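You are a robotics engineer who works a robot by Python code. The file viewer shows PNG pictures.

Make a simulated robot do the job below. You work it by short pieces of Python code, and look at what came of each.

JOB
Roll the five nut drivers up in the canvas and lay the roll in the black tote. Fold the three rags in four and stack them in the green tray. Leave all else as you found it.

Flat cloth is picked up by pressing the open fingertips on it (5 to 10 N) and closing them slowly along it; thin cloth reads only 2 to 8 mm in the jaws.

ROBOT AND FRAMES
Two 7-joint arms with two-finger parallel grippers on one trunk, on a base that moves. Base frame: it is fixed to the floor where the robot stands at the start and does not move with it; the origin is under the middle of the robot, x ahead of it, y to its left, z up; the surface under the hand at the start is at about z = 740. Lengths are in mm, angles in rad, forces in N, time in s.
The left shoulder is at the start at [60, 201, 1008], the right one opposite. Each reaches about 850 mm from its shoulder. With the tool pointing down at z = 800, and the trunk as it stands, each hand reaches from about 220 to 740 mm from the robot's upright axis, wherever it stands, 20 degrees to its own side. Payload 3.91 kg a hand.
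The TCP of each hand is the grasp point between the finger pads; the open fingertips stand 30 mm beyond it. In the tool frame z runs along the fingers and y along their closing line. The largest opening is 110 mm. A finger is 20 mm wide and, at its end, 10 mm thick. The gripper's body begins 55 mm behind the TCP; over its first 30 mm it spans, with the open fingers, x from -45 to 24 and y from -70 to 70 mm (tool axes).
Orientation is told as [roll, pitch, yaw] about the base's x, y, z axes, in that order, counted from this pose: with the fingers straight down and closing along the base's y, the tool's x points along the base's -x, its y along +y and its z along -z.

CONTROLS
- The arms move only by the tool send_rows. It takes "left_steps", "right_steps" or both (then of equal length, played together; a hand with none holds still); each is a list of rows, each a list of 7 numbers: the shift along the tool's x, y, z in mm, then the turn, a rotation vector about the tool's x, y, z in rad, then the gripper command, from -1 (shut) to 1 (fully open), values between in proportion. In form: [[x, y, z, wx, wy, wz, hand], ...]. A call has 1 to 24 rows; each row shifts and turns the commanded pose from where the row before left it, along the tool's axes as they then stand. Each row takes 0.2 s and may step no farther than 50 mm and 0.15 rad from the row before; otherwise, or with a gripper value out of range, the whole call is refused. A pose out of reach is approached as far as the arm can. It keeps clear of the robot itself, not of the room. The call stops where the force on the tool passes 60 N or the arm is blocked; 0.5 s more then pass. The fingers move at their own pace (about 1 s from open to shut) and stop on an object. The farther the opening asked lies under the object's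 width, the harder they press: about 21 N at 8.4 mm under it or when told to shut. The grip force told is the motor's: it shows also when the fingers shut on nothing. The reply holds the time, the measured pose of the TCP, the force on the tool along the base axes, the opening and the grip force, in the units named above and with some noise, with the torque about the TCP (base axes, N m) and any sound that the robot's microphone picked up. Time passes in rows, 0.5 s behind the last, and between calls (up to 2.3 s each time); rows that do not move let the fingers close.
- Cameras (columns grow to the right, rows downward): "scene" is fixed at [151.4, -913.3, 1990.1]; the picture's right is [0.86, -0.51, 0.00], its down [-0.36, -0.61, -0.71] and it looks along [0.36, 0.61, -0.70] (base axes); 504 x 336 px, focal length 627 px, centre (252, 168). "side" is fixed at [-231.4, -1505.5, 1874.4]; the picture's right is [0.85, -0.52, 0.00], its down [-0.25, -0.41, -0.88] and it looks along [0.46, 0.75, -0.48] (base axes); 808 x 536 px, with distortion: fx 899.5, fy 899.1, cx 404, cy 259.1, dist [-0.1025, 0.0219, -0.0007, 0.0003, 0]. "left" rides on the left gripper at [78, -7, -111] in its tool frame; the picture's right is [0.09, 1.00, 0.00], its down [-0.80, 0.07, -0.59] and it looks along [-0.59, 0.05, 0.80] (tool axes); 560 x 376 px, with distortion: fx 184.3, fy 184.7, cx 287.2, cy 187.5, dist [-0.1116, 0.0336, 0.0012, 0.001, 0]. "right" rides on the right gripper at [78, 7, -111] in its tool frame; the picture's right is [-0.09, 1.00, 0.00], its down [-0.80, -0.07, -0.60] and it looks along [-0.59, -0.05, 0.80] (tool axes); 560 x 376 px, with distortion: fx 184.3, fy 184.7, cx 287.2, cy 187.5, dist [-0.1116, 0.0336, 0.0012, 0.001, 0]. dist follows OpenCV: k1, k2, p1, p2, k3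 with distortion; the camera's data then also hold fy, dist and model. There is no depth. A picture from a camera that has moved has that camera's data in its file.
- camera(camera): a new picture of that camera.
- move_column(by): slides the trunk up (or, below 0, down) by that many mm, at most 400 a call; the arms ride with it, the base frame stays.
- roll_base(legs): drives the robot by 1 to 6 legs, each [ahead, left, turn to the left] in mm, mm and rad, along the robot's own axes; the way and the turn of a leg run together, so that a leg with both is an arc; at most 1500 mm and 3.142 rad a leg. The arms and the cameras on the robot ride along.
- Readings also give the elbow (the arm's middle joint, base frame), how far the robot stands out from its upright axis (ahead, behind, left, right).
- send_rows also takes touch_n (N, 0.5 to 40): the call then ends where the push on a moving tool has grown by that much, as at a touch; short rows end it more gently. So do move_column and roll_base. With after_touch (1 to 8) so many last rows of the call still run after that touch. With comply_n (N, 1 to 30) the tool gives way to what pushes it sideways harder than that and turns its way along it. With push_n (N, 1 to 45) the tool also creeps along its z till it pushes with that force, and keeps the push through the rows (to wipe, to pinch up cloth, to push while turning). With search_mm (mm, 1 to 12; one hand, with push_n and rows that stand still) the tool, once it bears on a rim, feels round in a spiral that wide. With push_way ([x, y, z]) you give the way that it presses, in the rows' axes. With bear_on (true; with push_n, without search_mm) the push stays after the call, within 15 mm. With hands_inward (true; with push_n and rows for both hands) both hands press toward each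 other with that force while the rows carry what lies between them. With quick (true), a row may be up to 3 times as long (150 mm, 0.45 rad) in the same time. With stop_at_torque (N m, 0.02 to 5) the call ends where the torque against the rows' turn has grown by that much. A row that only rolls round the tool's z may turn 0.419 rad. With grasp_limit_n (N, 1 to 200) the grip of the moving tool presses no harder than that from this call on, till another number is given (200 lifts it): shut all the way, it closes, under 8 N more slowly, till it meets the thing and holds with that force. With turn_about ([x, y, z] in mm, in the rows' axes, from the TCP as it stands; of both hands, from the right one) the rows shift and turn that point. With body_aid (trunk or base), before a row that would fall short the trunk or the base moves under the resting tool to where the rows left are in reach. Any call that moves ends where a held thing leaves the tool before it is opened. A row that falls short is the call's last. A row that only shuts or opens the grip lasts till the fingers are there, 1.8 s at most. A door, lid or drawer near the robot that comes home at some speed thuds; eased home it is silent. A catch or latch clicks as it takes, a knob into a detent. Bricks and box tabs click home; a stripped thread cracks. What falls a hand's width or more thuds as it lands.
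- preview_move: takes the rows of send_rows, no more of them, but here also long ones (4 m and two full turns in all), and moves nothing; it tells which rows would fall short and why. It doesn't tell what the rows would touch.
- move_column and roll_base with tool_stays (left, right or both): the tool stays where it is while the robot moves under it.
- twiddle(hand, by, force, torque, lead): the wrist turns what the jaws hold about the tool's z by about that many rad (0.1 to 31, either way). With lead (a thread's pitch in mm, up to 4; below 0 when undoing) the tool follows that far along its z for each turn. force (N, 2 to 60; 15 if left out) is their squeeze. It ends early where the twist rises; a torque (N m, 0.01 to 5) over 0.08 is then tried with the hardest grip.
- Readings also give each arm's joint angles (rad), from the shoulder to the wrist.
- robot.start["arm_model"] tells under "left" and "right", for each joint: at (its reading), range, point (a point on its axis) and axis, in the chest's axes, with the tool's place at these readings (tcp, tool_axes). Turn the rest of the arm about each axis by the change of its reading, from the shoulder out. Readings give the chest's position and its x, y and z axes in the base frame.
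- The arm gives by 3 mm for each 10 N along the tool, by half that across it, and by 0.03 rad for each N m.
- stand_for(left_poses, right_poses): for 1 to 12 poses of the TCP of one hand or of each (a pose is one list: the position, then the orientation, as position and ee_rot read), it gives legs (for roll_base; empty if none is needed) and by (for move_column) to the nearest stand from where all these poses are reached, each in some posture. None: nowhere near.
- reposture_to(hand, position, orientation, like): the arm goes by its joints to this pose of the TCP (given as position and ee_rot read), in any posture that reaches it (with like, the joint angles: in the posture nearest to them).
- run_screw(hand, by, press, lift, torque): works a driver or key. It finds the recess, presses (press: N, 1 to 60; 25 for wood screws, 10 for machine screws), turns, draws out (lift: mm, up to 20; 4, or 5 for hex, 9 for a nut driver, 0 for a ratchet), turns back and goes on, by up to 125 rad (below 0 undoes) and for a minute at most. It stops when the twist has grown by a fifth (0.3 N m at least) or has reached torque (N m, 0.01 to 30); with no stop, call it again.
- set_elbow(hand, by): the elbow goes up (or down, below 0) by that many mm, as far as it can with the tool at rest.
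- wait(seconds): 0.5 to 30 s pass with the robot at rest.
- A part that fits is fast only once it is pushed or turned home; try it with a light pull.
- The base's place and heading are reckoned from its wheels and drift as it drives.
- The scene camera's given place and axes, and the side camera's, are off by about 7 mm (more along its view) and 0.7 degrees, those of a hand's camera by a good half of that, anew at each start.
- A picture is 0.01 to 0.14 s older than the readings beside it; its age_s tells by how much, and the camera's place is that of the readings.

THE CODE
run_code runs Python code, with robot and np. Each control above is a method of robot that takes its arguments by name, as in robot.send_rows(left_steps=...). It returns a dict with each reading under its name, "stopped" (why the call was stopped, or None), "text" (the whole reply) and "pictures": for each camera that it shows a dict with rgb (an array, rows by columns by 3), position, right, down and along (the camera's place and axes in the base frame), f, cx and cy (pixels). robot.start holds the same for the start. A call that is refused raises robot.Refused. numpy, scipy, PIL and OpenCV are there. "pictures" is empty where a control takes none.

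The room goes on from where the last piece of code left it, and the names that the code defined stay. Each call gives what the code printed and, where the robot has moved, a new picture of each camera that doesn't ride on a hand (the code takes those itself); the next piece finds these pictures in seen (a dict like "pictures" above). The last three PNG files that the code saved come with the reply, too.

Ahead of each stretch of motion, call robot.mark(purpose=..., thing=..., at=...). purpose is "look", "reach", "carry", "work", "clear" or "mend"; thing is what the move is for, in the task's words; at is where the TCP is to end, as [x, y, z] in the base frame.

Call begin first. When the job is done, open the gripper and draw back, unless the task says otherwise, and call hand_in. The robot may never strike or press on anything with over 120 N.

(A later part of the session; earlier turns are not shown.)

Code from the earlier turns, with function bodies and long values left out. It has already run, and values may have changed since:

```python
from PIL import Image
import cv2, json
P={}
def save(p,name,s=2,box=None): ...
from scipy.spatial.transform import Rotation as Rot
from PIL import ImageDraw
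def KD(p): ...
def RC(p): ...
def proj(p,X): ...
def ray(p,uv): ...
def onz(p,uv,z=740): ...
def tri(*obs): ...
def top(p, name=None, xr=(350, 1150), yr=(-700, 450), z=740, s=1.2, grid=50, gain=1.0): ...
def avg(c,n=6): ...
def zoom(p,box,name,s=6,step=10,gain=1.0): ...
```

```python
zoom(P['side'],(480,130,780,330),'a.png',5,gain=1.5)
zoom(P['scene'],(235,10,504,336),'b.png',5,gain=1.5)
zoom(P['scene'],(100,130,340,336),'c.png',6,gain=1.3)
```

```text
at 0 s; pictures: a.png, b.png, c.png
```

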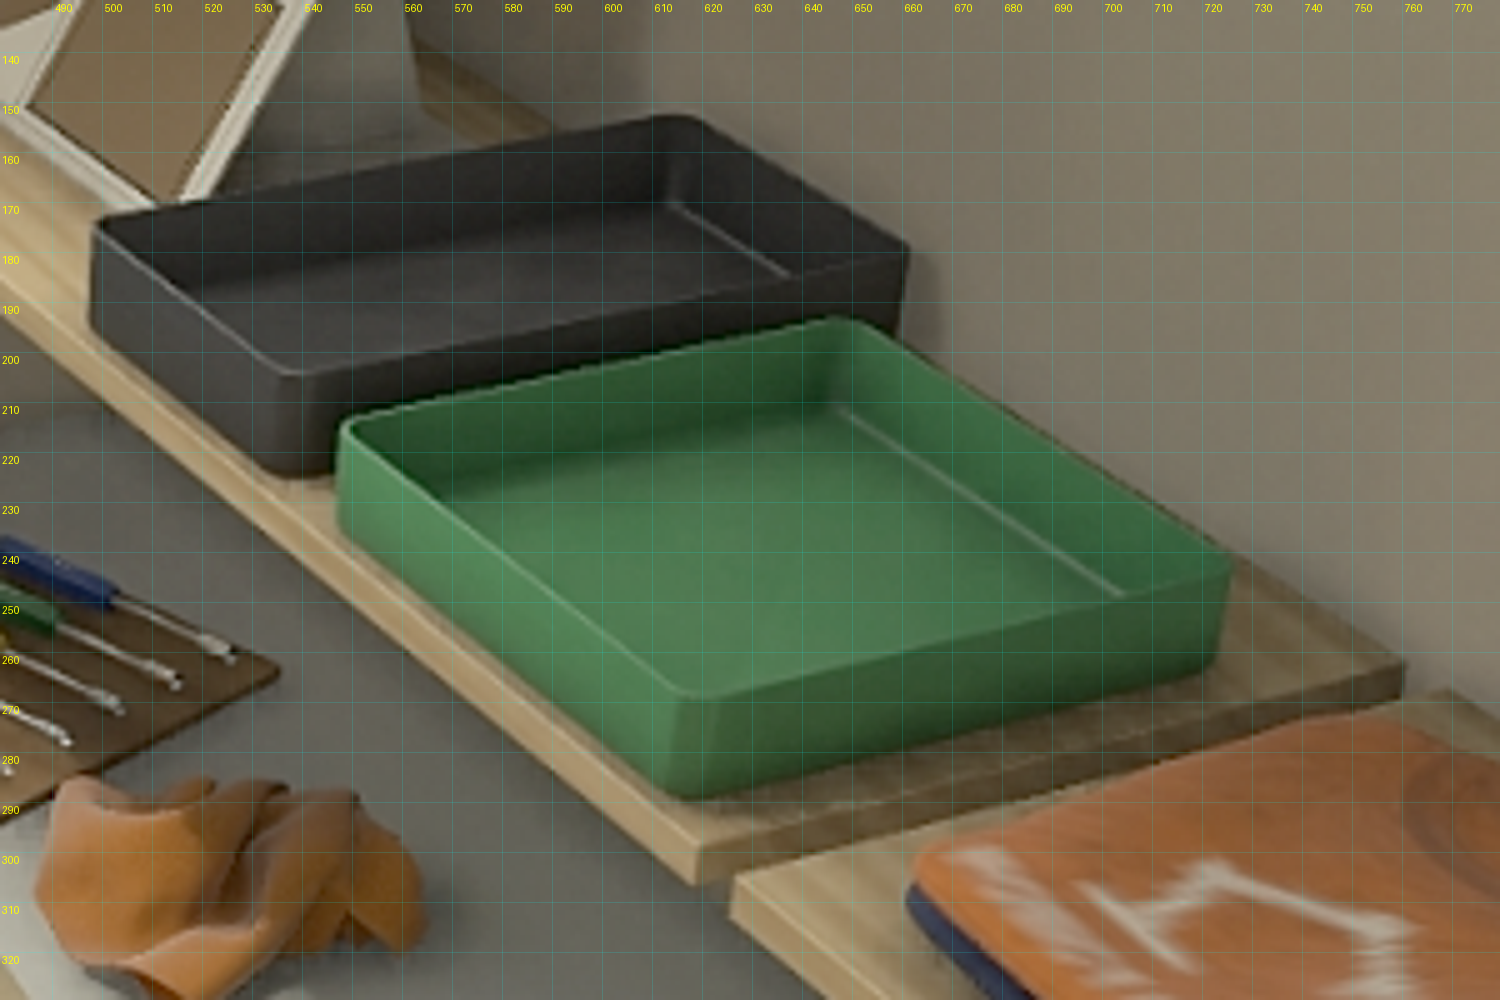

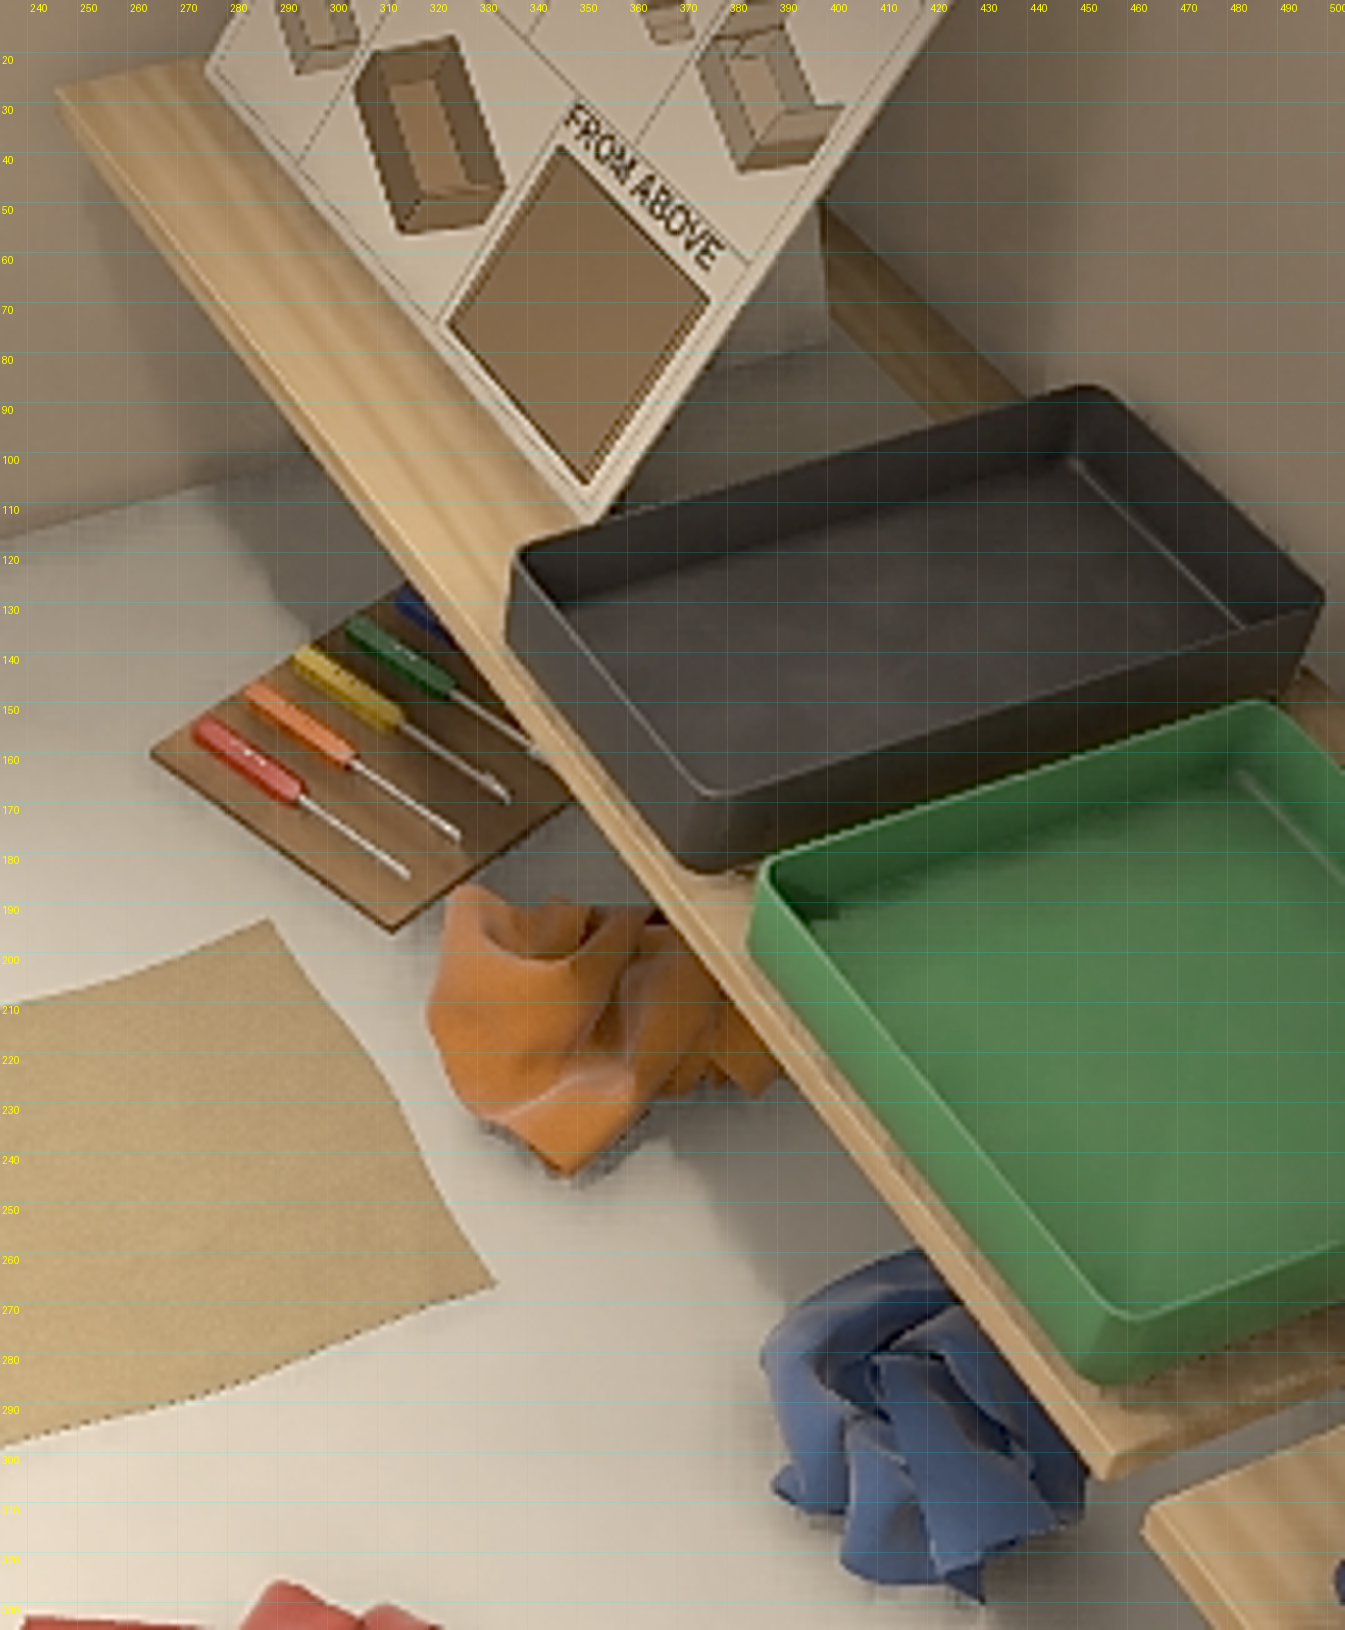

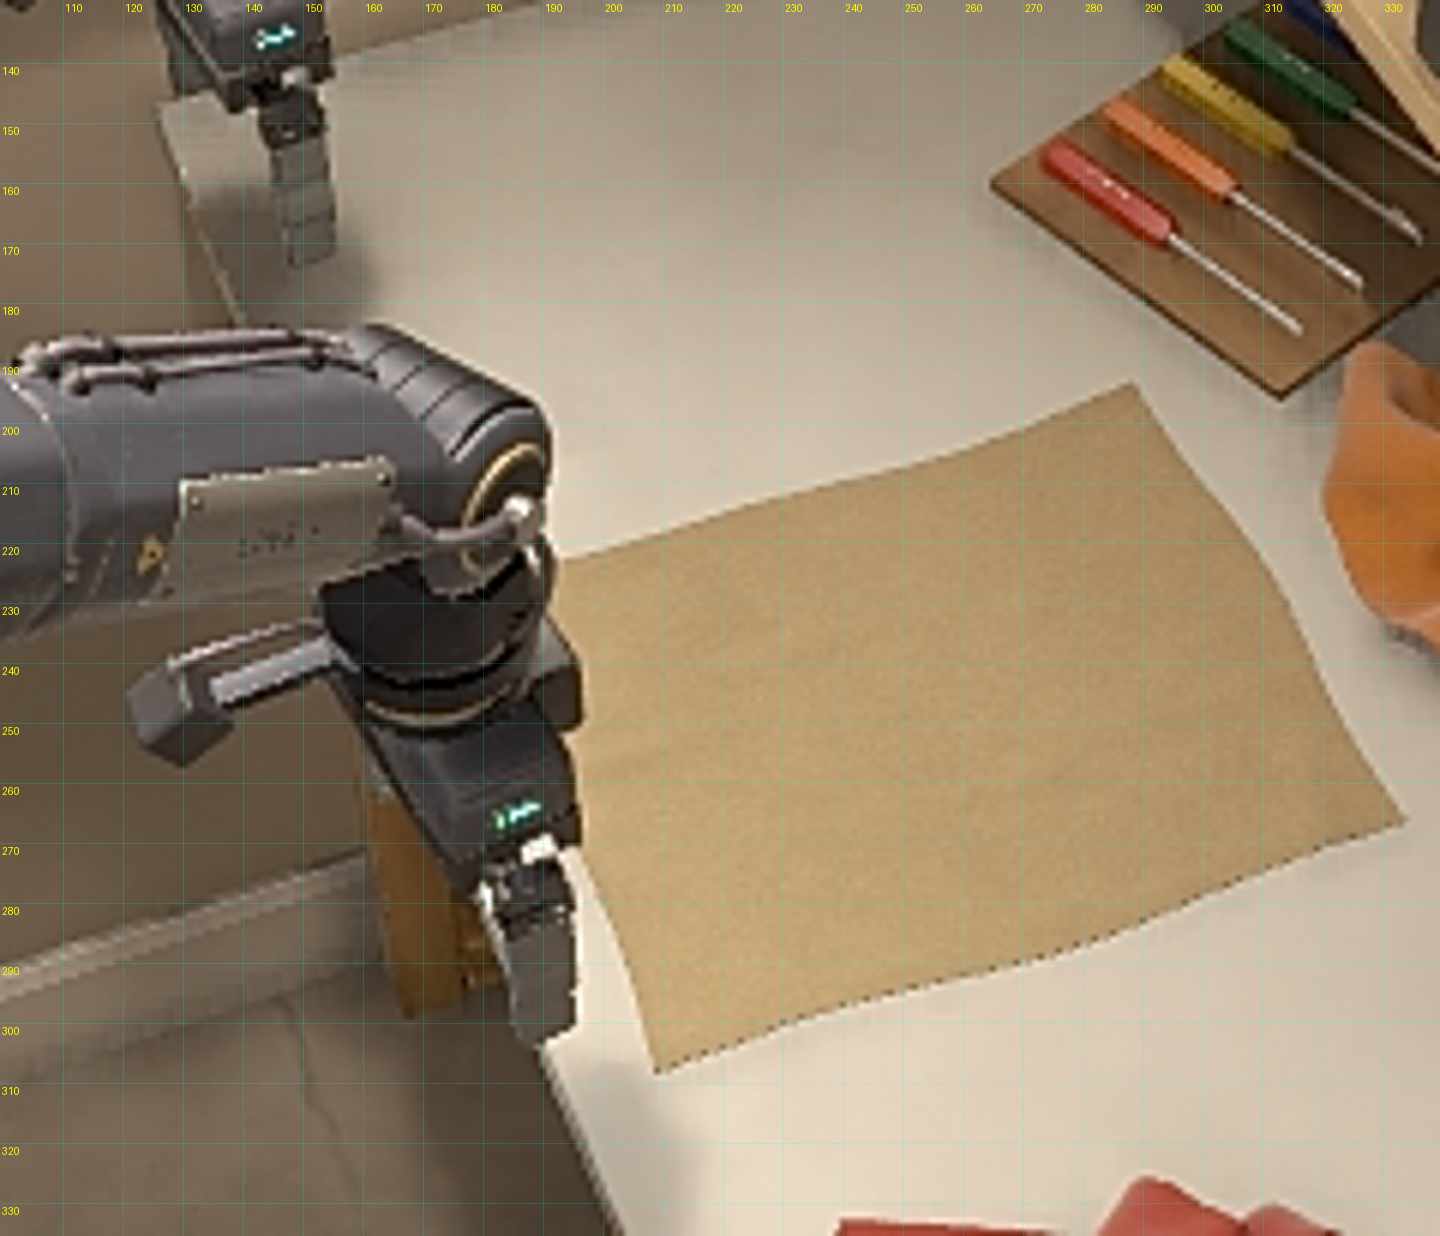

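```python
from scipy.optimize import least_squares
P0={c:dict(P[c]) for c in P}
def fr(c,u,v): return proj(P0[c],[1250-v/1.2,450-u/1.2,740])[0]
def zp(box0,s,u,v): return np.array([box0[0]+u/s-.5,box0[1]+v/s-.5])
sA=lambda u,v:zp((255,200),5,u,v); sB=lambda u,v:zp((480,130),5,u,v); cA=lambda u,v:zp((235,10),5,u,v); cB=lambda u,v:zp((100,130),6,u,v)
obs={
'NL':dict(side=sA(346,606),left=fr('left',431,882),right=fr('right',423,876)),
'NR':dict(side=sA(554,924),scene=cB(656,1074),right=fr('right',741,920)),
'FL':dict(side=sA(984,465),scene=cB(1133,381)),
'FR':dict(side=sA(1243,752),scene=cB(1409,822),left=fr('left',802,549)),
'TNL':dict(side=sA(68,294),scene=cB(157,104),left=fr('left',18,871)),
'TNR':dict(side=fr('side',1165,1010),right=fr('right',1168,1016)),
'B1':dict(side=sA(846,330),scene=cB(989,183)),
'B2':dict(side=sA(1118,469),scene=cB(1281,393)),
'redtip':dict(side=sA(1135,421),scene=cB(1299,330)),
'ortip':dict(side=sA(1192,392),scene=cB(1359,286)),
'yetip':dict(side=sA(1244,360),scene=cB(1419,240)),
'SFR':dict(side=sB(696,848),scene=cA(1113,1453)),
'SFRb':dict(side=sB(695,886),scene=cA(1108,1481)),
'S2':dict(side=sB(735,875),scene=cA(1149,1503)),
'SFL':dict(side=np.array([260+428/3-.5,100+68/3-.5]),scene=cA(54,90)),
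'sq':dict(side=sB(24,107),scene=cA(446,323)),
'toteFR':dict(side=sB(292,374),scene=cA(712,795)),
'toteFL':dict(side=sB(97,224),scene=cA(518,552)),
'toteBL':dict(side=sB(682,114),scene=cA(1092,385)),
'toteBR':dict(side=sB(908,246),scene=cA(1323,598)),
'trayFR':dict(side=sB(694,695),scene=cA(1133,1317)),
'trayFL':dict(side=sB(346,425),scene=cA(767,864)),
'trayBL':dict(side=sB(846,317),scene=cA(1260,701)),
'RF1':dict(side=sA(464,750),scene=cB(551,1041)),
'RF2':dict(side=sA(326,604)),
'LF1':dict(side=sA(237,281),scene=cB(312,262)),
'LF2':dict(side=sA(127,178)),
}
known={'RF1':[417.7,-220.2,880],'RF2':[417.7,-100.2,880],'LF1':[501.8,164.9,881],'LF2':[501.8,284.9,881]}
plane=['NL','NR','FL','FR','TNL','TNR']
cams=['side','scene','left','right'];names=list(obs)
def adj(p,q):
    p=dict(p);R=Rot.from_rotvec(q[3:]).as_matrix()
    p['position']=p['position']+q[:3]
    for k in ['right','down','along']:p[k]=R@p[k]
    return p
X0=[np.array(known[n],float) if n in known else tri(*[(P0[c],uv) for c,uv in obs[n].items()])[0] for n in names]
def res(v):
    out=[];cs={}
    for i,c in enumerate(cams):
        q=v[6*i:6*i+6];cs[c]=adj(P0[c],q);k=1 if i<2 else .55
        out+=list(q[:3]/(6*k))+list(q[3:]/(0.009*k))
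    zt=v[24];out.append((zt-740)/3)
    for j,n in enumerate(names):
        X=v[25+3*j:28+3*j]
        for c,uv in obs[n].items(): out+=list((proj(cs[c],X)[0]-uv)/(1.2 if n[:2] in('to','tr') else .5))
        if n in known: out+=list((X-known[n])/1.5)
        if n in plane: out.append((X[2]-zt-(0 if n[0]=='T' else 1.5))/1)
    return np.array(out)
sol=least_squares(res,np.r_[np.zeros(24),740,np.ravel(X0)],x_scale='jac')
v=sol.x;print('cost',sol.cost,'zt',v[24])
CAL={c:v[6*i:6*i+6] for i,c in enumerate(cams)}
for c in cams:print(c,CAL[c].round(4))
W={n:v[25+3*j:28+3*j] for j,n in enumerate(names)}
for n in names:print(n,W[n].round(1),{c:(proj(adj(P0[c],CAL[c]),W[n])[0]-uv).round(1) for c,uv in obs[n].items()})
```

```text
cost 9.11755183922686 zt 738.7525294398218
side [ 5.0347e+00 -2.1054e+00 -1.1485e+00 -1.5000e-03  4.6000e-03  7.0000e-03]
scene [ 1.0475e+00  6.6575e+00 -7.6710e-01 -1.2000e-03 -2.5000e-03 -7.2000e-03]
left [ 1.3340e-01  2.4126e+00  2.0656e+00 -3.0000e-04 -2.7000e-03  7.0000e-04]
right [-2.2735e+00 -2.1200e+00 -2.0303e+00 -1.0000e-04  1.8000e-03 -3.2000e-03]
NL [516.3  92.4 740.2] {'side': array([ 0.4, -0.3]), 'left': array([ 0.1, -0.3]), 'right': array([-0., -0.])}
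NR [ 479.5 -170.1  739.9] {'side': array([-0.4, -0.3]), 'scene': array([0.3, 0.1]), 'right': array([-0.1,  0.1])}
FL [836.7  42.5 740.4] {'side': array([-0.1,  0.3]), 'scene': array([ 0.2, -0.2])}
FR [ 798.5 -220.7  740.3] {'side': array([-0.1,  0.3]), 'scene': array([-0., -0.]), 'left': array([0. , 0.3])}
TNL [526.5 440.3 738.6] {'side': array([-0.1, -0.2]), 'scene': array([-0.1,  0.3]), 'left': array([-0. ,  0.2])}
TNR [ 398.9 -524.1  738.9] {'side': array([ 0.1, -0. ]), 'right': array([ 0. , -0.1])}
B1 [841.6 176.4 750.9] {'side': array([-0., -0.]), 'scene': array([0., 0.])}
B2 [885.2  -2.7 747. ] {'side': array([ 0.2, -0. ]), 'scene': array([-0.2,  0. ])}
redtip [909.8  18.8 755.5] {'side': array([ 0., -0.]), 'scene': array([-0.,  0.])}
ortip [950.2  27.9 755.2] {'side': array([-0.1,  0. ]), 'scene': array([ 0.1, -0. ])}
yetip [989.4  36.8 757.5] {'side': array([ 0.2, -0. ]), 'scene': array([-0.2,  0. ])}
SFR [ 775.3 -562.7 1058.5] {'side': array([ 0.2, -0. ]), 'scene': array([-0.2,  0. ])}
SFRb [ 775.  -565.1 1044.3] {'side': array([ 0.2, -0.1]), 'scene': array([-0.2,  0. ])}
S2 [ 771.4 -584.8 1060.1] {'side': array([-0.4,  0.1]), 'scene': array([ 0.4, -0.1])}
SFL [ 892.   365.5 1066.7] {'side': array([-0.3, -0. ]), 'scene': array([0.3, 0. ])}
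sq [ 941.    72.8 1078.7] {'side': array([ 0., -0.]), 'scene': array([-0.,  0.])}
toteFR [ 821.2 -273.6 1111.4] {'side': array([-0.1,  0. ]), 'scene': array([ 0.1, -0. ])}
toteFL [ 844.4 -112.8 1110.3] {'side': array([-0.1,  0. ]), 'scene': array([ 0.1, -0. ])}
toteBL [1139.4 -153.1 1112.5] {'side': array([-0.1,  0. ]), 'scene': array([ 0.1, -0. ])}
toteBR [1117.5 -314.2 1114.2] {'side': array([-0.1,  0.1]), 'scene': array([ 0.1, -0. ])}
trayFR [ 786.1 -543.6 1107.5] {'side': array([ 0.8, -0.2]), 'scene': array([-0.8,  0.1])}
trayFL [ 820.2 -309.8 1104.5] {'side': array([ 0.2, -0. ]), 'scene': array([-0.2,  0. ])}
trayBL [1053.9 -342.9 1107.9] {'side': array([-0.3,  0.1]), 'scene': array([ 0.3, -0.1])}
RF1 [ 417.3 -220.9  879.6] {'side': array([0.3, 0.1]), 'scene': array([-0.3, -0.3])}
RF2 [ 417.4 -100.   880. ] {'side': array([0.1, 0. ])}
LF1 [502.5 164.8 881.4] {'side': array([-0.2,  0.1]), 'scene': array([0.1, 0. ])}
LF2 [501.8 285.1 881.5] {'side': array([0. , 0.1])}
at 0 s; pictures: none, as the robot has not moved
```

```python
TH=np.radians(-7.4);RT=Rot.from_euler('z',TH).as_matrix()   # table->base
def toT(X): return np.array(X,float)@RT
def toB(X): return np.array(X,float)@RT.T
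def camT(p):
    p=dict(p)
    for k in ['position','right','down','along']:p[k]=toT(p[k])
    return p
def fixcam(c,p): return camT(adj(p,CAL[c]))
for n in names:print(n,toT(W[n]).round(0))
S=fixcam('side',P0['side']);C=fixcam('scene',P0['scene'])
top(S,'a.png',xr=(780,1120),yr=(-60,440),z=757,s=3,gain=1.5)
top(C,'b.png',xr=(780,1120),yr=(-60,440),z=757,s=3,gain=1.5)
I=zoom(P0['side'],(0,0,400,536),'c.png',3,step=20,gain=1.6)
d=ImageDraw.Draw(I);ps=adj(P0['side'],CAL['side'])
for h in ['left','right']:
    pts=np.array(robot.start['arm_model'][h]['point']+[robot.start['arm_model'][h]['tcp']])+[2,0,1007.7]
    q=(proj(ps,pts)+.5)*3;d.line([tuple(a) for a in q],fill=(255,0,0),width=2)
I.save('c.png')
```

```text
NL [500. 158. 740.]
NR [ 497. -107.  740.]
FL [824. 150. 740.]
FR [ 820. -116.  740.]
TNL [465. 504. 739.]
TNR [ 463. -468.  739.]
B1 [812. 283. 751.]
B2 [878. 111. 747.]
redtip [900. 136. 756.]
ortip [939. 150. 755.]
yetip [976. 164. 757.]
SFR [ 841. -458. 1058.]
SFRb [ 841. -461. 1044.]
S2 [ 840. -481. 1060.]
SFL [ 837.  477. 1067.]
sq [ 924.  193. 1079.]
toteFR [ 850. -166. 1111.]
toteFL [ 852.   -3. 1110.]
toteBL [1150.   -5. 1112.]
toteBR [1149. -168. 1114.]
trayFR [ 850. -438. 1107.]
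trayFL [ 853. -202. 1105.]
trayBL [1089. -204. 1108.]
RF1 [ 442. -165.  880.]
RF2 [427. -45. 880.]
LF1 [477. 228. 881.]
LF2 [461. 347. 881.]
at 0 s; pictures: a.png, b.png, c.png
```

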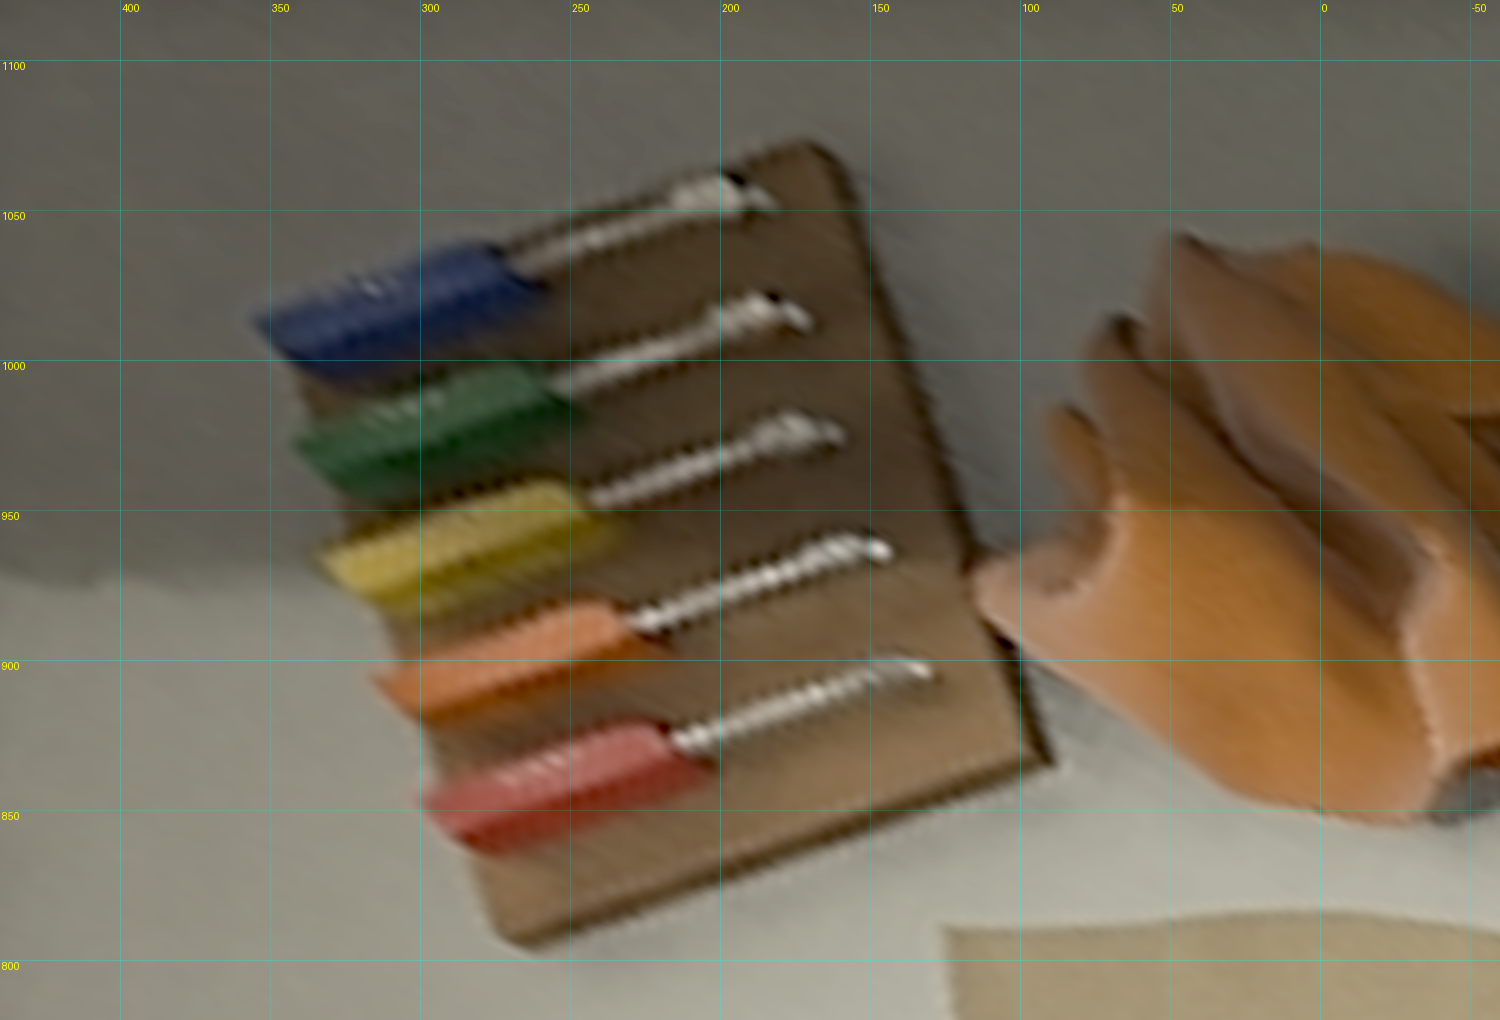

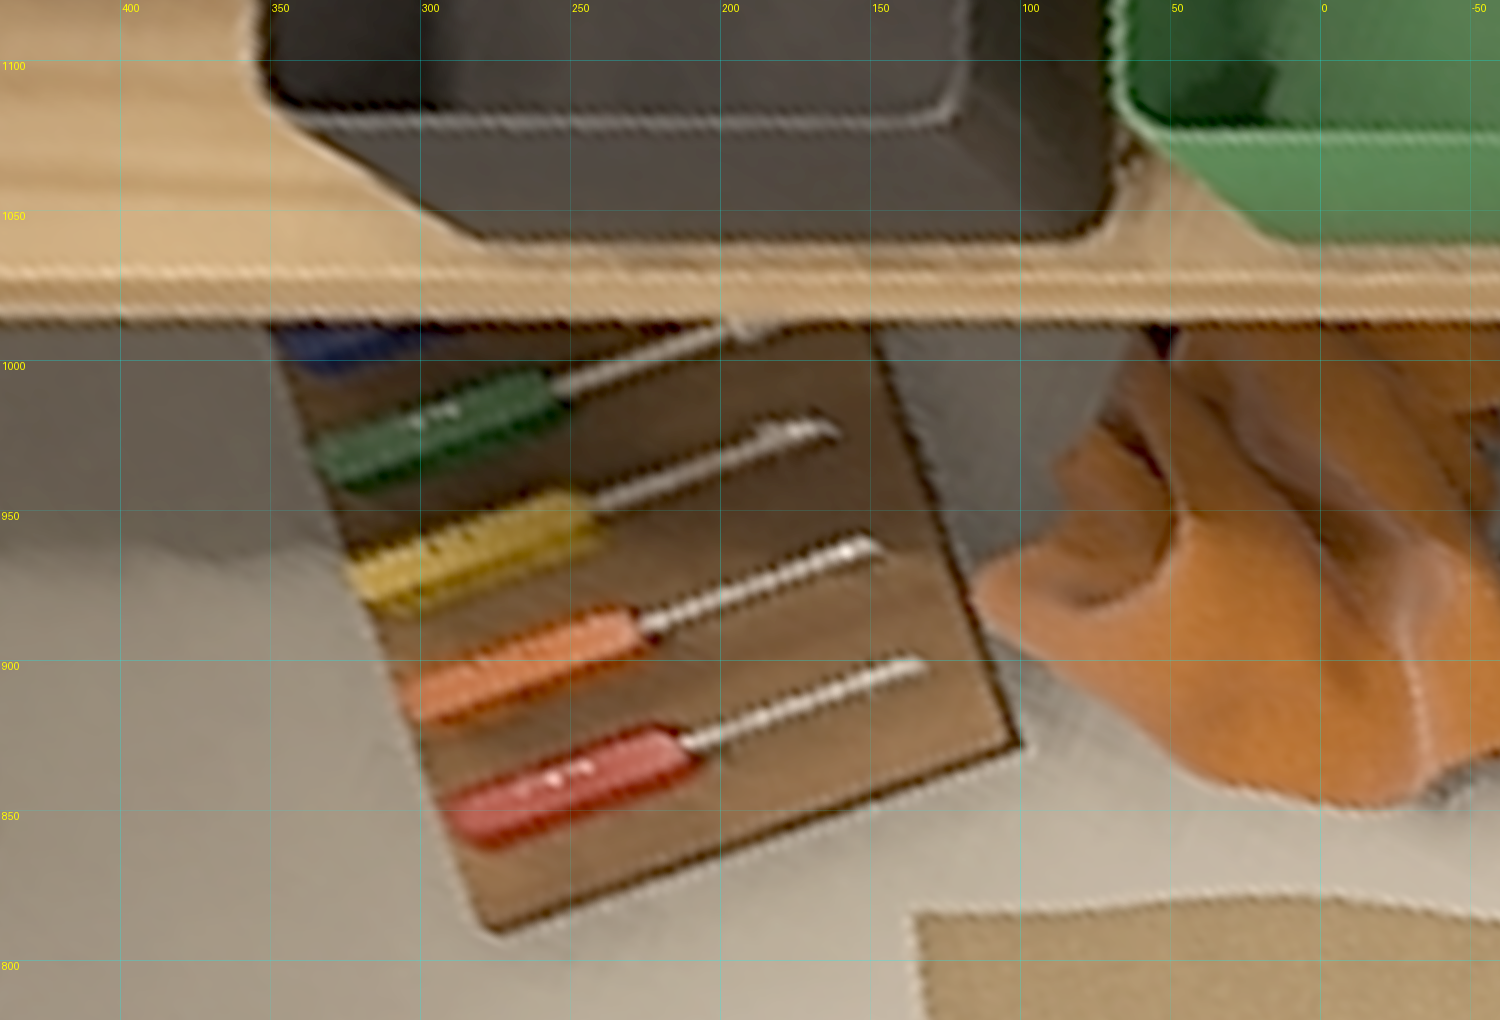

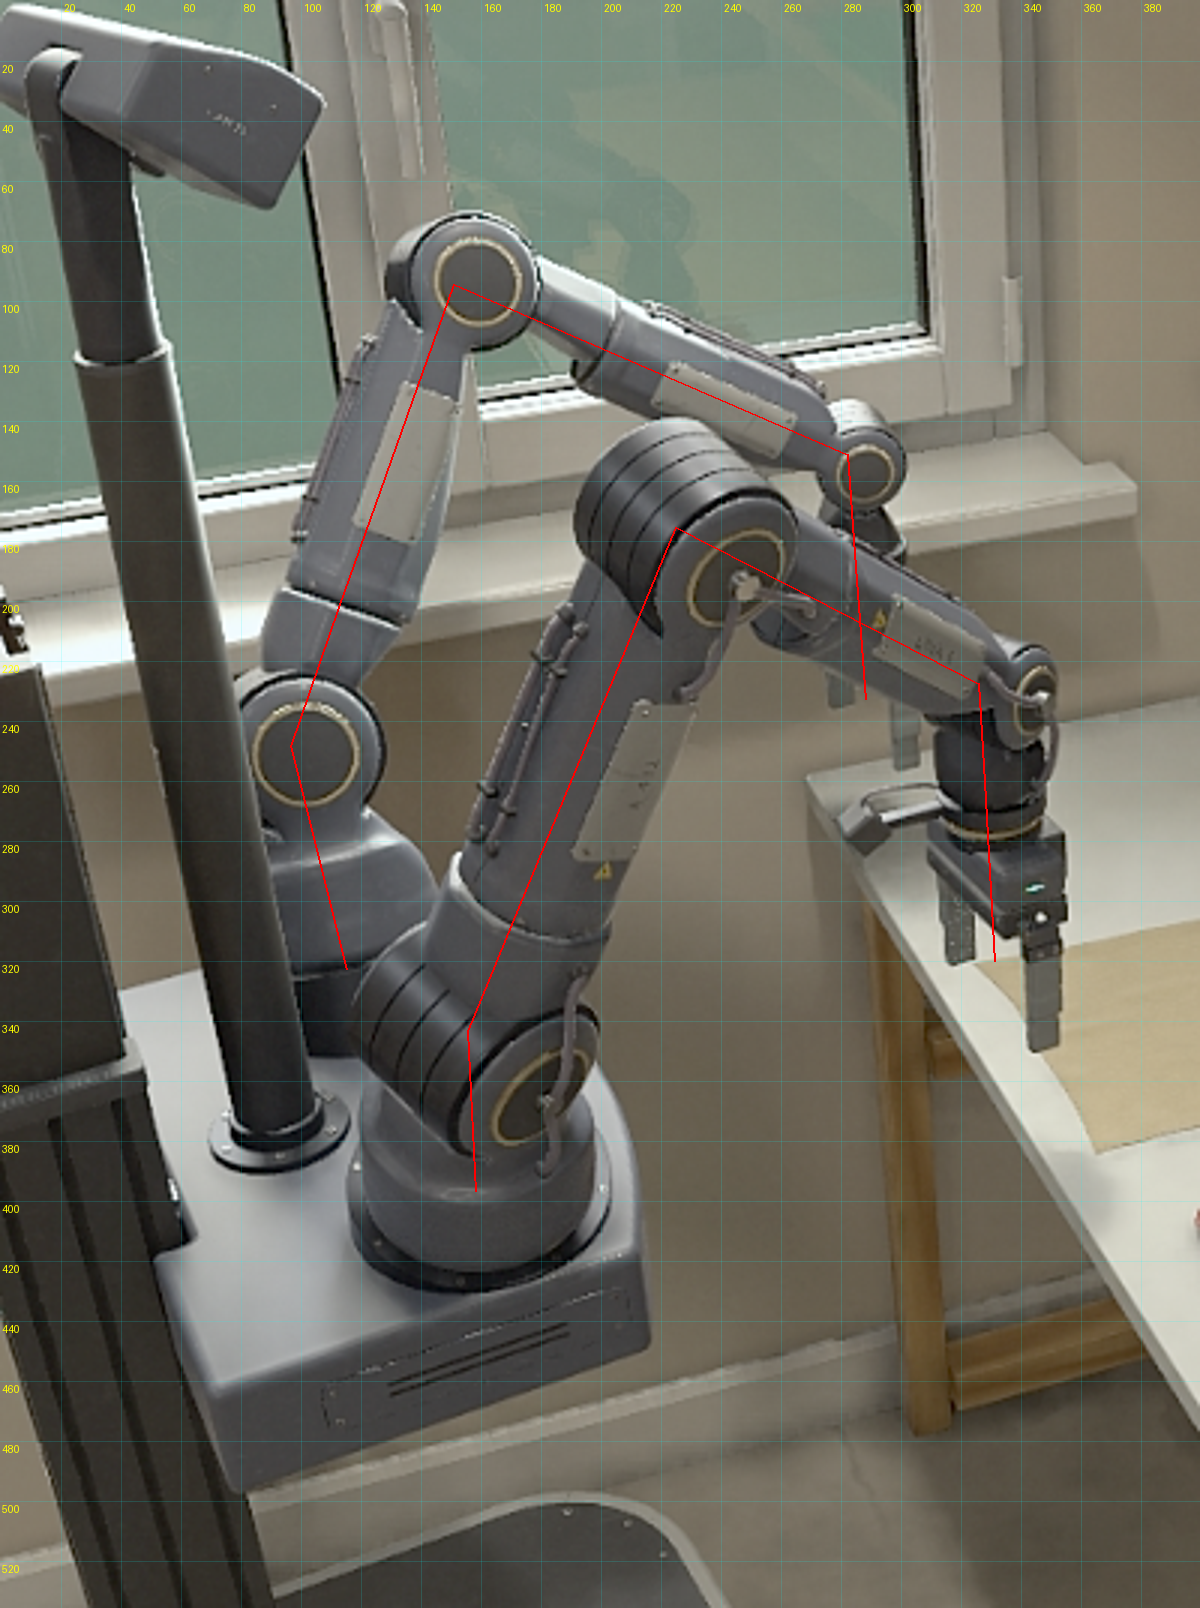

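```python
ps=adj(P0['side'],CAL['side']);pc=adj(P0['scene'],CAL['scene'])
d=ray(ps,(93,380))[0];t=(0-ps['position'][1])/d[1];Xn=ps['position']+d*t;print('neck',Xn)
zt=Xn[2]
print(onz(ps,[(71,463),(212,417),(52,418),(200,356),(211,385)],zt))
for uv in [(78,497),(217,448)]:
    y=onz(ps,[(212,417)],zt)[0][1];d=ray(ps,uv)[0];t=(y-ps['position'][1])/d[1];print(ps['position']+d*t)
print('sill',tri((S,(378,161)),(C,(223.5,65.5))),tri((S,(378,172)),(C,(223.5,73))))
print('sill far',onz(S,[(20,224)],tri((S,(378,161)),(C,(223.5,65.5)))[0][2]))
print('shelf back',onz(S,[sB(1405,660)],1060))
# base front from the right hand camera
pr=adj(P0['right'],CAL['right'])
for z in (150,250): print(z,onz(pr,[(740/2.5,50/2.5),(900/2.5,40/2.5),(665/2.5,10/2.5)],z).round(0), onz(ps,[(190,498),(225,512)],z).round(0))
print('legs',onz(camT(pr),[(565/2.5,235/2.5),(985/2.5,257/2.5)],0).round(0),onz(S,[(311,478)],0).round(0))
AM=robot.start['arm_model']
def fk(h,q):
    m=AM[h];R=np.eye(3);t=np.zeros(3);pts=[];axs=[]
    for i in range(7):
        p=np.array(m['point'][i]);a=np.array(m['axis'][i]);a=a/np.linalg.norm(a)
        pts.append(R@p+t);axs.append(R@a)
        Ri=Rot.from_rotvec(a*(q[i]-m['at'][i])).as_matrix()
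        t=R@(p-Ri@p)+t;R=R@Ri
    return R@np.array(m['tcp'])+t,R@np.array(m['tool_axes']).T,np.array(pts),np.array(axs)
for h in ['left','right']:
    p,R,pts,ax=fk(h,AM[h]['at']);print(np.linalg.norm(pts[3]-pts[1]),np.linalg.norm(pts[5]-pts[3]),np.linalg.norm(p-pts[5]))
```

```text
neck [-28.44752204   0.         834.51685761]
[[-123.56315158 -220.96792919  834.51685761]
 [ 132.77246997 -225.90735413  834.51685761]
 [-125.11825412  -78.84784254  834.51685761]
 [ 180.9157415   -29.86251413  834.51685761]
 [ 165.72280595 -133.0238098   834.51685761]]
[-126.85459647 -225.90735413  760.90928872]
[ 133.74953952 -225.90735413  760.29867766]
sill (array([758.5, 447.7, 983.8]), [0.6, 0.6]) (array([764.4, 464.8, 945.6]), [0.3, 0.3])
sill far [[-112.39719525  448.19538277  983.8       ]]
shelf back [[1165.62970505 -459.24039575 1060.        ]]
150 [[ 214. -108.  150.]
 [ 221.  126.  150.]
 [ 159. -212.  150.]] [[194. 321. 150.]
 [256. 223. 150.]]
250 [[ 229. -113.  250.]
 [ 235.   95.  250.]
 [ 180. -205.  250.]] [[169. 215. 250.]
 [228. 123. 250.]]
legs [[ 518. -418.    0.]
 [ 519.  470.    0.]] [[521. 447.   0.]]
337.96477627113745 312.00418266427135 205.00090243703806
337.953635873325 312.05155022848385 205.00148779947915
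at 0 s; pictures: none, as the robot has not moved
```

```python
from scipy.interpolate import PchipInterpolator
from scipy.spatial.transform import Slerp
R0=np.diag([-1.,1,-1]);rad=np.radians
def ori(yaw,tx=0,ty=0):
    return Rot.from_euler('z',yaw,degrees=True).as_matrix()@R0@Rot.from_euler('XY',[tx,ty],degrees=True).as_matrix()
def tcp(tip,R,d=30): return np.array(tip,float)-d*R[:,2]
def arm_geo(sh,p,R,sw=0,side=1):
    w=p-205*R[:,2];v=w-sh;L=np.linalg.norm(v)
    if L>648:return L,None,w
    a=(338**2-312**2+L*L)/(2*L);hh=np.sqrt(338**2-a*a);n=v/L
    up=np.array([0,0,1.])-n[2]*n;up/=np.linalg.norm(up);out=np.cross(up,n)*side
    return L,sh+a*n+hh*(np.cos(rad(sw))*up+np.sin(rad(sw))*out),w
def dshelf(X):
    X=np.atleast_2d(X);du=np.maximum(838-X[:,0],0);dz=np.maximum(np.maximum(1043-X[:,2],X[:,2]-1062),0);return np.hypot(du,dz)
def seg(a,b,n=30): return a+np.linspace(0,1,n)[:,None]*(b-a)
HD={'red':(858,250),'orange':(898,265),'yellow':(936,280),'green':(977,292),'blue':(1017,307)}
for ub,vb,hd,dz in [(245,100,-15,-150),(250,120,-18,-170),(250,120,-18,-200)]:
    sh=np.array([ub,vb,1008+dz])+Rot.from_euler('z',hd,degrees=True).apply([58,201,0]);print(sh.round())
    for n,(u,v_) in HD.items():
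        o=[]
        for ty,tx in [(-25,0),(-32,0),(-32,-8)]:
            R=ori(-70,tx,ty);p=tcp([u+3,v_-8,756],R);L,e,w=arm_geo(sh,p,R,15)
            o.append((round(L),None if e is None else round(dshelf(seg(e,w)).min()-42),w.round().tolist()))
        print(n,o)
```

```text
[353. 279. 858.]
red [(490, 28, [827.0, 335.0, 969.0]), (482, 43, [818.0, 359.0, 955.0]), (455, 58, [792.0, 350.0, 953.0])]
orange [(531, 14, [867.0, 350.0, 969.0]), (523, 28, [858.0, 374.0, 955.0]), (496, 39, [832.0, 365.0, 953.0])]
yellow [(570, 8, [905.0, 365.0, 969.0]), (563, 20, [896.0, 389.0, 955.0]), (536, 26, [870.0, 380.0, 953.0])]
green [(611, 13, [946.0, 377.0, 969.0]), (605, 22, [937.0, 401.0, 955.0]), (577, 20, [911.0, 392.0, 953.0])]
blue [(653, None, [986.0, 392.0, 969.0]), (647, 46, [977.0, 416.0, 955.0]), (619, 29, [951.0, 407.0, 953.0])]
[367. 293. 838.]
red [(480, 29, [827.0, 335.0, 969.0]), (471, 44, [818.0, 359.0, 955.0]), (444, 58, [792.0, 350.0, 953.0])]
orange [(520, 15, [867.0, 350.0, 969.0]), (511, 29, [858.0, 374.0, 955.0]), (484, 40, [832.0, 365.0, 953.0])]
yellow [(558, 8, [905.0, 365.0, 969.0]), (550, 20, [896.0, 389.0, 955.0]), (523, 27, [870.0, 380.0, 953.0])]
green [(599, 11, [946.0, 377.0, 969.0]), (592, 21, [937.0, 401.0, 955.0]), (565, 20, [911.0, 392.0, 953.0])]
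blue [(640, 32, [986.0, 392.0, 969.0]), (633, 40, [977.0, 416.0, 955.0]), (606, 26, [951.0, 407.0, 953.0])]
[367. 293. 808.]
red [(489, 31, [827.0, 335.0, 969.0]), (479, 46, [818.0, 359.0, 955.0]), (453, 59, [792.0, 350.0, 953.0])]
orange [(528, 19, [867.0, 350.0, 969.0]), (519, 33, [858.0, 374.0, 955.0]), (492, 42, [832.0, 365.0, 953.0])]
yellow [(566, 15, [905.0, 365.0, 969.0]), (558, 26, [896.0, 389.0, 955.0]), (531, 31, [870.0, 380.0, 953.0])]
green [(607, 21, [946.0, 377.0, 969.0]), (599, 29, [937.0, 401.0, 955.0]), (572, 27, [911.0, 392.0, 953.0])]
blue [(647, 32, [986.0, 392.0, 969.0]), (640, 46, [977.0, 416.0, 955.0]), (612, 35, [951.0, 407.0, 953.0])]
at 0 s; pictures: none, as the robot has not moved
```

```python
LAST=dict(robot.start);CMD={};G={'left':1.,'right':1.}
def gw(w): return float(np.clip(w/55-1,-1,1))
def meas(h,r=None):
    r=r or LAST
    return toT(r[h+'_position']),RT.T@Rot.from_euler('xyz',r[h+'_ee_rot']).as_matrix()@R0
def sync(*hs):
    for h in hs or ('left','right'):CMD[h]=meas(h)
sync()
def upd(r):
    LAST.update({k:v for k,v in r.items() if k!='pictures'});return r
def info(*hs):
    for h in hs or ('left','right'):
        p,R=meas(h)
        print(h,'tcp',p.round(1),'tip',(p+30*R[:,2]).round(1),'err',(p-CMD[h][0]).round(1),round(np.degrees(Rot.from_matrix(R@CMD[h][1].T).magnitude()),1),'F',toT(LAST[h+'_force']).round(1),'w',LAST[h+'_width'],'gf',LAST[h+'_finger_force'],'elb',toT(LAST[h+'_elbow']).round(),'q',np.round(LAST[h+'_joint angles'],2))
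    print('t',LAST['t'],'stopped',LAST['stopped'],{k:v for k,v in LAST.items() if 'sound' in k or 'heard' in k})
def plan(W_,v=40,w=0.13,ease=True,nmin=1):
    # W_: hand -> list of (p,R,width or None); a smooth path through them, as poses per row
    hs=list(W_);n=len(W_[hs[0]]);K={}
    for h in hs:
        L=[(CMD[h][0],CMD[h][1],G[h])]
        for a in W_[h]:
            L.append((L[-1][0] if a[0] is None else np.array(a[0],float),L[-1][1] if a[1] is None else a[1],L[-1][2] if len(a)<3 or a[2] is None else gw(a[2])))
        K[h]=L
    vs=np.broadcast_to(v,(n,))
    dt=[max(max(np.linalg.norm(K[h][i+1][0]-K[h][i][0])/vs[i],Rot.from_matrix(K[h][i+1][1]@K[h][i][1].T).magnitude()/w,.3) for h in hs) for i in range(n)]
    T=np.r_[0,np.cumsum(dt)];N=max(nmin,int(np.ceil(T[-1]+(1 if ease and T[-1]>2 else 0))))
    while True:
        s=np.ones(N)
        if ease and N>3:s[0]=s[-1]=.5
        ts=np.minimum(np.cumsum(s)/s.sum()*T[-1],T[-1]);out={};ok=True
        for h in hs:
            ps=PchipInterpolator(T,[k[0] for k in K[h]])(ts);Rs=Slerp(T,Rot.from_matrix([k[1] for k in K[h]]))(ts).as_matrix();gs=np.interp(ts,T,[k[2] for k in K[h]])
            out[h]=list(zip(ps,Rs,gs));r=np.array(torows(h,out[h]))
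            if np.linalg.norm(r[:,:3],axis=1).max()>49.5 or np.linalg.norm(r[:,3:6],axis=1).max()>.149:ok=False
        if ok:return out
        N+=1
def torows(h,poses,start=None):
    p,R=start or CMD[h];rows=[]
    for q,Q,g in poses:
        rows.append([float(x) for x in list(R.T@(q-p))+list(Rot.from_matrix(R.T@Q).as_rotvec())+[np.clip(g,-1,1)]]);p,R=q,Q
    return rows
def play(out,**kw):
    hs=list(out);N=len(out[hs[0]]);k=int(np.ceil(N/24));m=int(np.ceil(N/k))
    for i in range(0,N,m):
        r=upd(robot.send_rows(**{h+'_steps':torows(h,out[h][i:i+m]) for h in hs},**kw))
        for h in hs:
            e=out[h][i:i+m][-1];CMD[h]=(e[0],e[1]);G[h]=float(e[2])
        if r['stopped'] or 'push_n' in kw:
            sync(*hs)
            if r['stopped']:print('STOP',r['stopped']);break
        bad=[h for h in hs if np.linalg.norm(meas(h)[0]-CMD[h][0])>6]
        if bad:print('SHORT',bad,r['text']);sync(*bad);break
    return r
def go(L=None,R=None,v=40,w=0.13,ease=True,nmin=1,**kw):
    return play(plan({h:a for h,a in (('left',L),('right',R)) if a},v,w,ease,nmin),**kw)
def prev(L=None,R=None):
    a={}
    for h,ws in (('left',L),('right',R)):
        if ws:
            q=[];p,Q=CMD[h]
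            for x in ws:
                p=p if x[0] is None else np.array(x[0],float);Q=Q if x[1] is None else x[1];q.append((p,Q,G[h]))
            a[h+'_steps']=torows(h,q)
    r=robot.preview_move(**a);print(r['text'][:900]);return r
def mark(purpose,thing,at): robot.mark(purpose=purpose,thing=thing,at=[float(x) for x in toB(at)])
Rp=ori(-70,0,-35)
Lw=[([660,240,860],Rp,36)];Rw=[([400,-330,885],ori(0),None)]
prev(Lw,Rw)
mark('reach','red nut driver',Lw[0][0])
r=go(Lw,Rw);print(r['text']);info()
```

```text
every row is in reach
t: 3.8
left_position: [684.2, 152.1, 861.3]
left_ee_rot: [-0.004, -0.609, -1.349]
left_force: [-0.4, -0.2, 1.3]
left_ft_torque: [0.17, 0.01, 0.07]
left_width: 36.1
left_finger_force: 0.0
left_joint angles: [0.279, 1.169, 0.536, 0.784, -0.257, 1.143, -1.358]
left_elbow: [359.0, 327.0, 1103.0]
right_position: [353.5, -378.6, 885.2]
right_ee_rot: [-0.002, -0.002, -0.129]
right_force: [0.1, 0.1, 0.0]
right_ft_torque: [-0.01, 0.01, 0.0]
right_width: 110.0
right_finger_force: 0.0
right_joint angles: [0.145, 0.236, -0.339, 2.005, -0.335, 0.778, -0.115]
right_elbow: [138.0, -325.0, 1313.0]
left joints allow a turn about the tool's z of: [1.745, -4.712]
right joints allow a turn about the tool's z of: [4.363, -2.967]
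trunk travel left (down, up): [-452.0, 138.0]
robot x, y, heading: [-0.2, 4.2, 0.001]
stands out: [740.0, 290.0, 400.0, 450.0]
chest position: [2.2, -0.2, 1007.7]
chest axes: [[1.0, 0.0, -0.0022], [0.0, 1.0, 0.0002], [0.0022, -0.0002, 1.0]]
left tcp [658.9 239.  861.3] tip [664.7 222.8 836.7] err [-1.1 -1.   1.3] 0.2 F [-0.4 -0.2  1.3] w 36.1 gf 0.0 elb [ 314.  371. 1103.] q [ 0.28  1.17  0.54  0.78 -0.26  1.14 -1.36]
right tcp [ 399.3 -329.9  885.2] tip [ 399.4 -330.   855.2] err [-0.7  0.1  0.2] 0.2 F [0.1 0.1 0. ] w 110.0 gf 0.0 elb [ 179. -305. 1313.] q [ 0.14  0.24 -0.34  2.   -0.34  0.78 -0.12]
t 3.8 stopped None {}
at 4 s; pictures: scene, side
```

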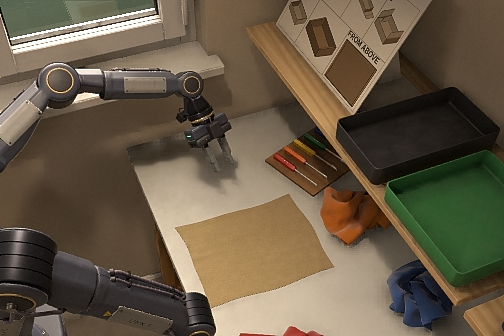

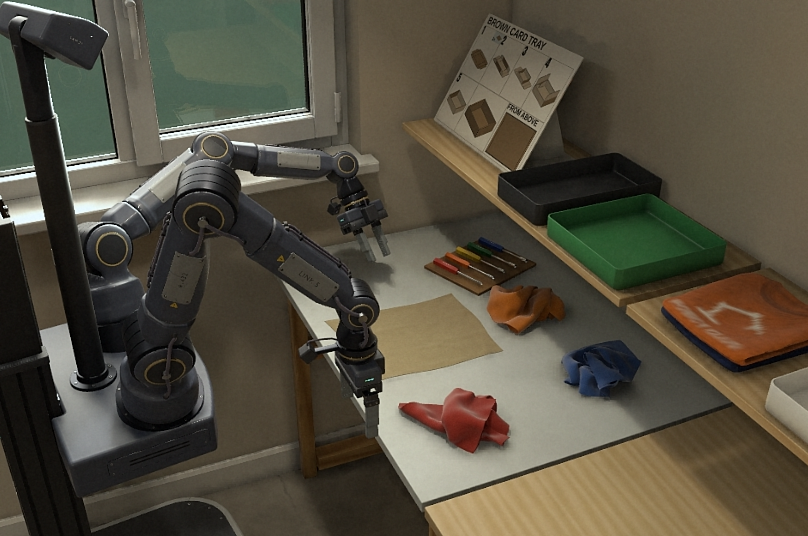

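```python
PL1=avg('left',3);save(PL1,'a.png',2.5)
zoom(seen['side'],(100,0,390,200),'b.png',4,gain=1.2);zoom(seen['scene'],(0,0,240,140),'c.png',5,gain=1.2)
print(tri((S,(306,110)),(C,(157,14))),tri((S,(330,131)),(C,(183,34))))
```

```text
(array([ 626.1,  603.7, 1088.8]), [3.6, 3.6]) (array([ 679. ,  563.5, 1036.4]), [7.0, 7.0])
at 4 s; pictures: a.png, b.png, c.png
```

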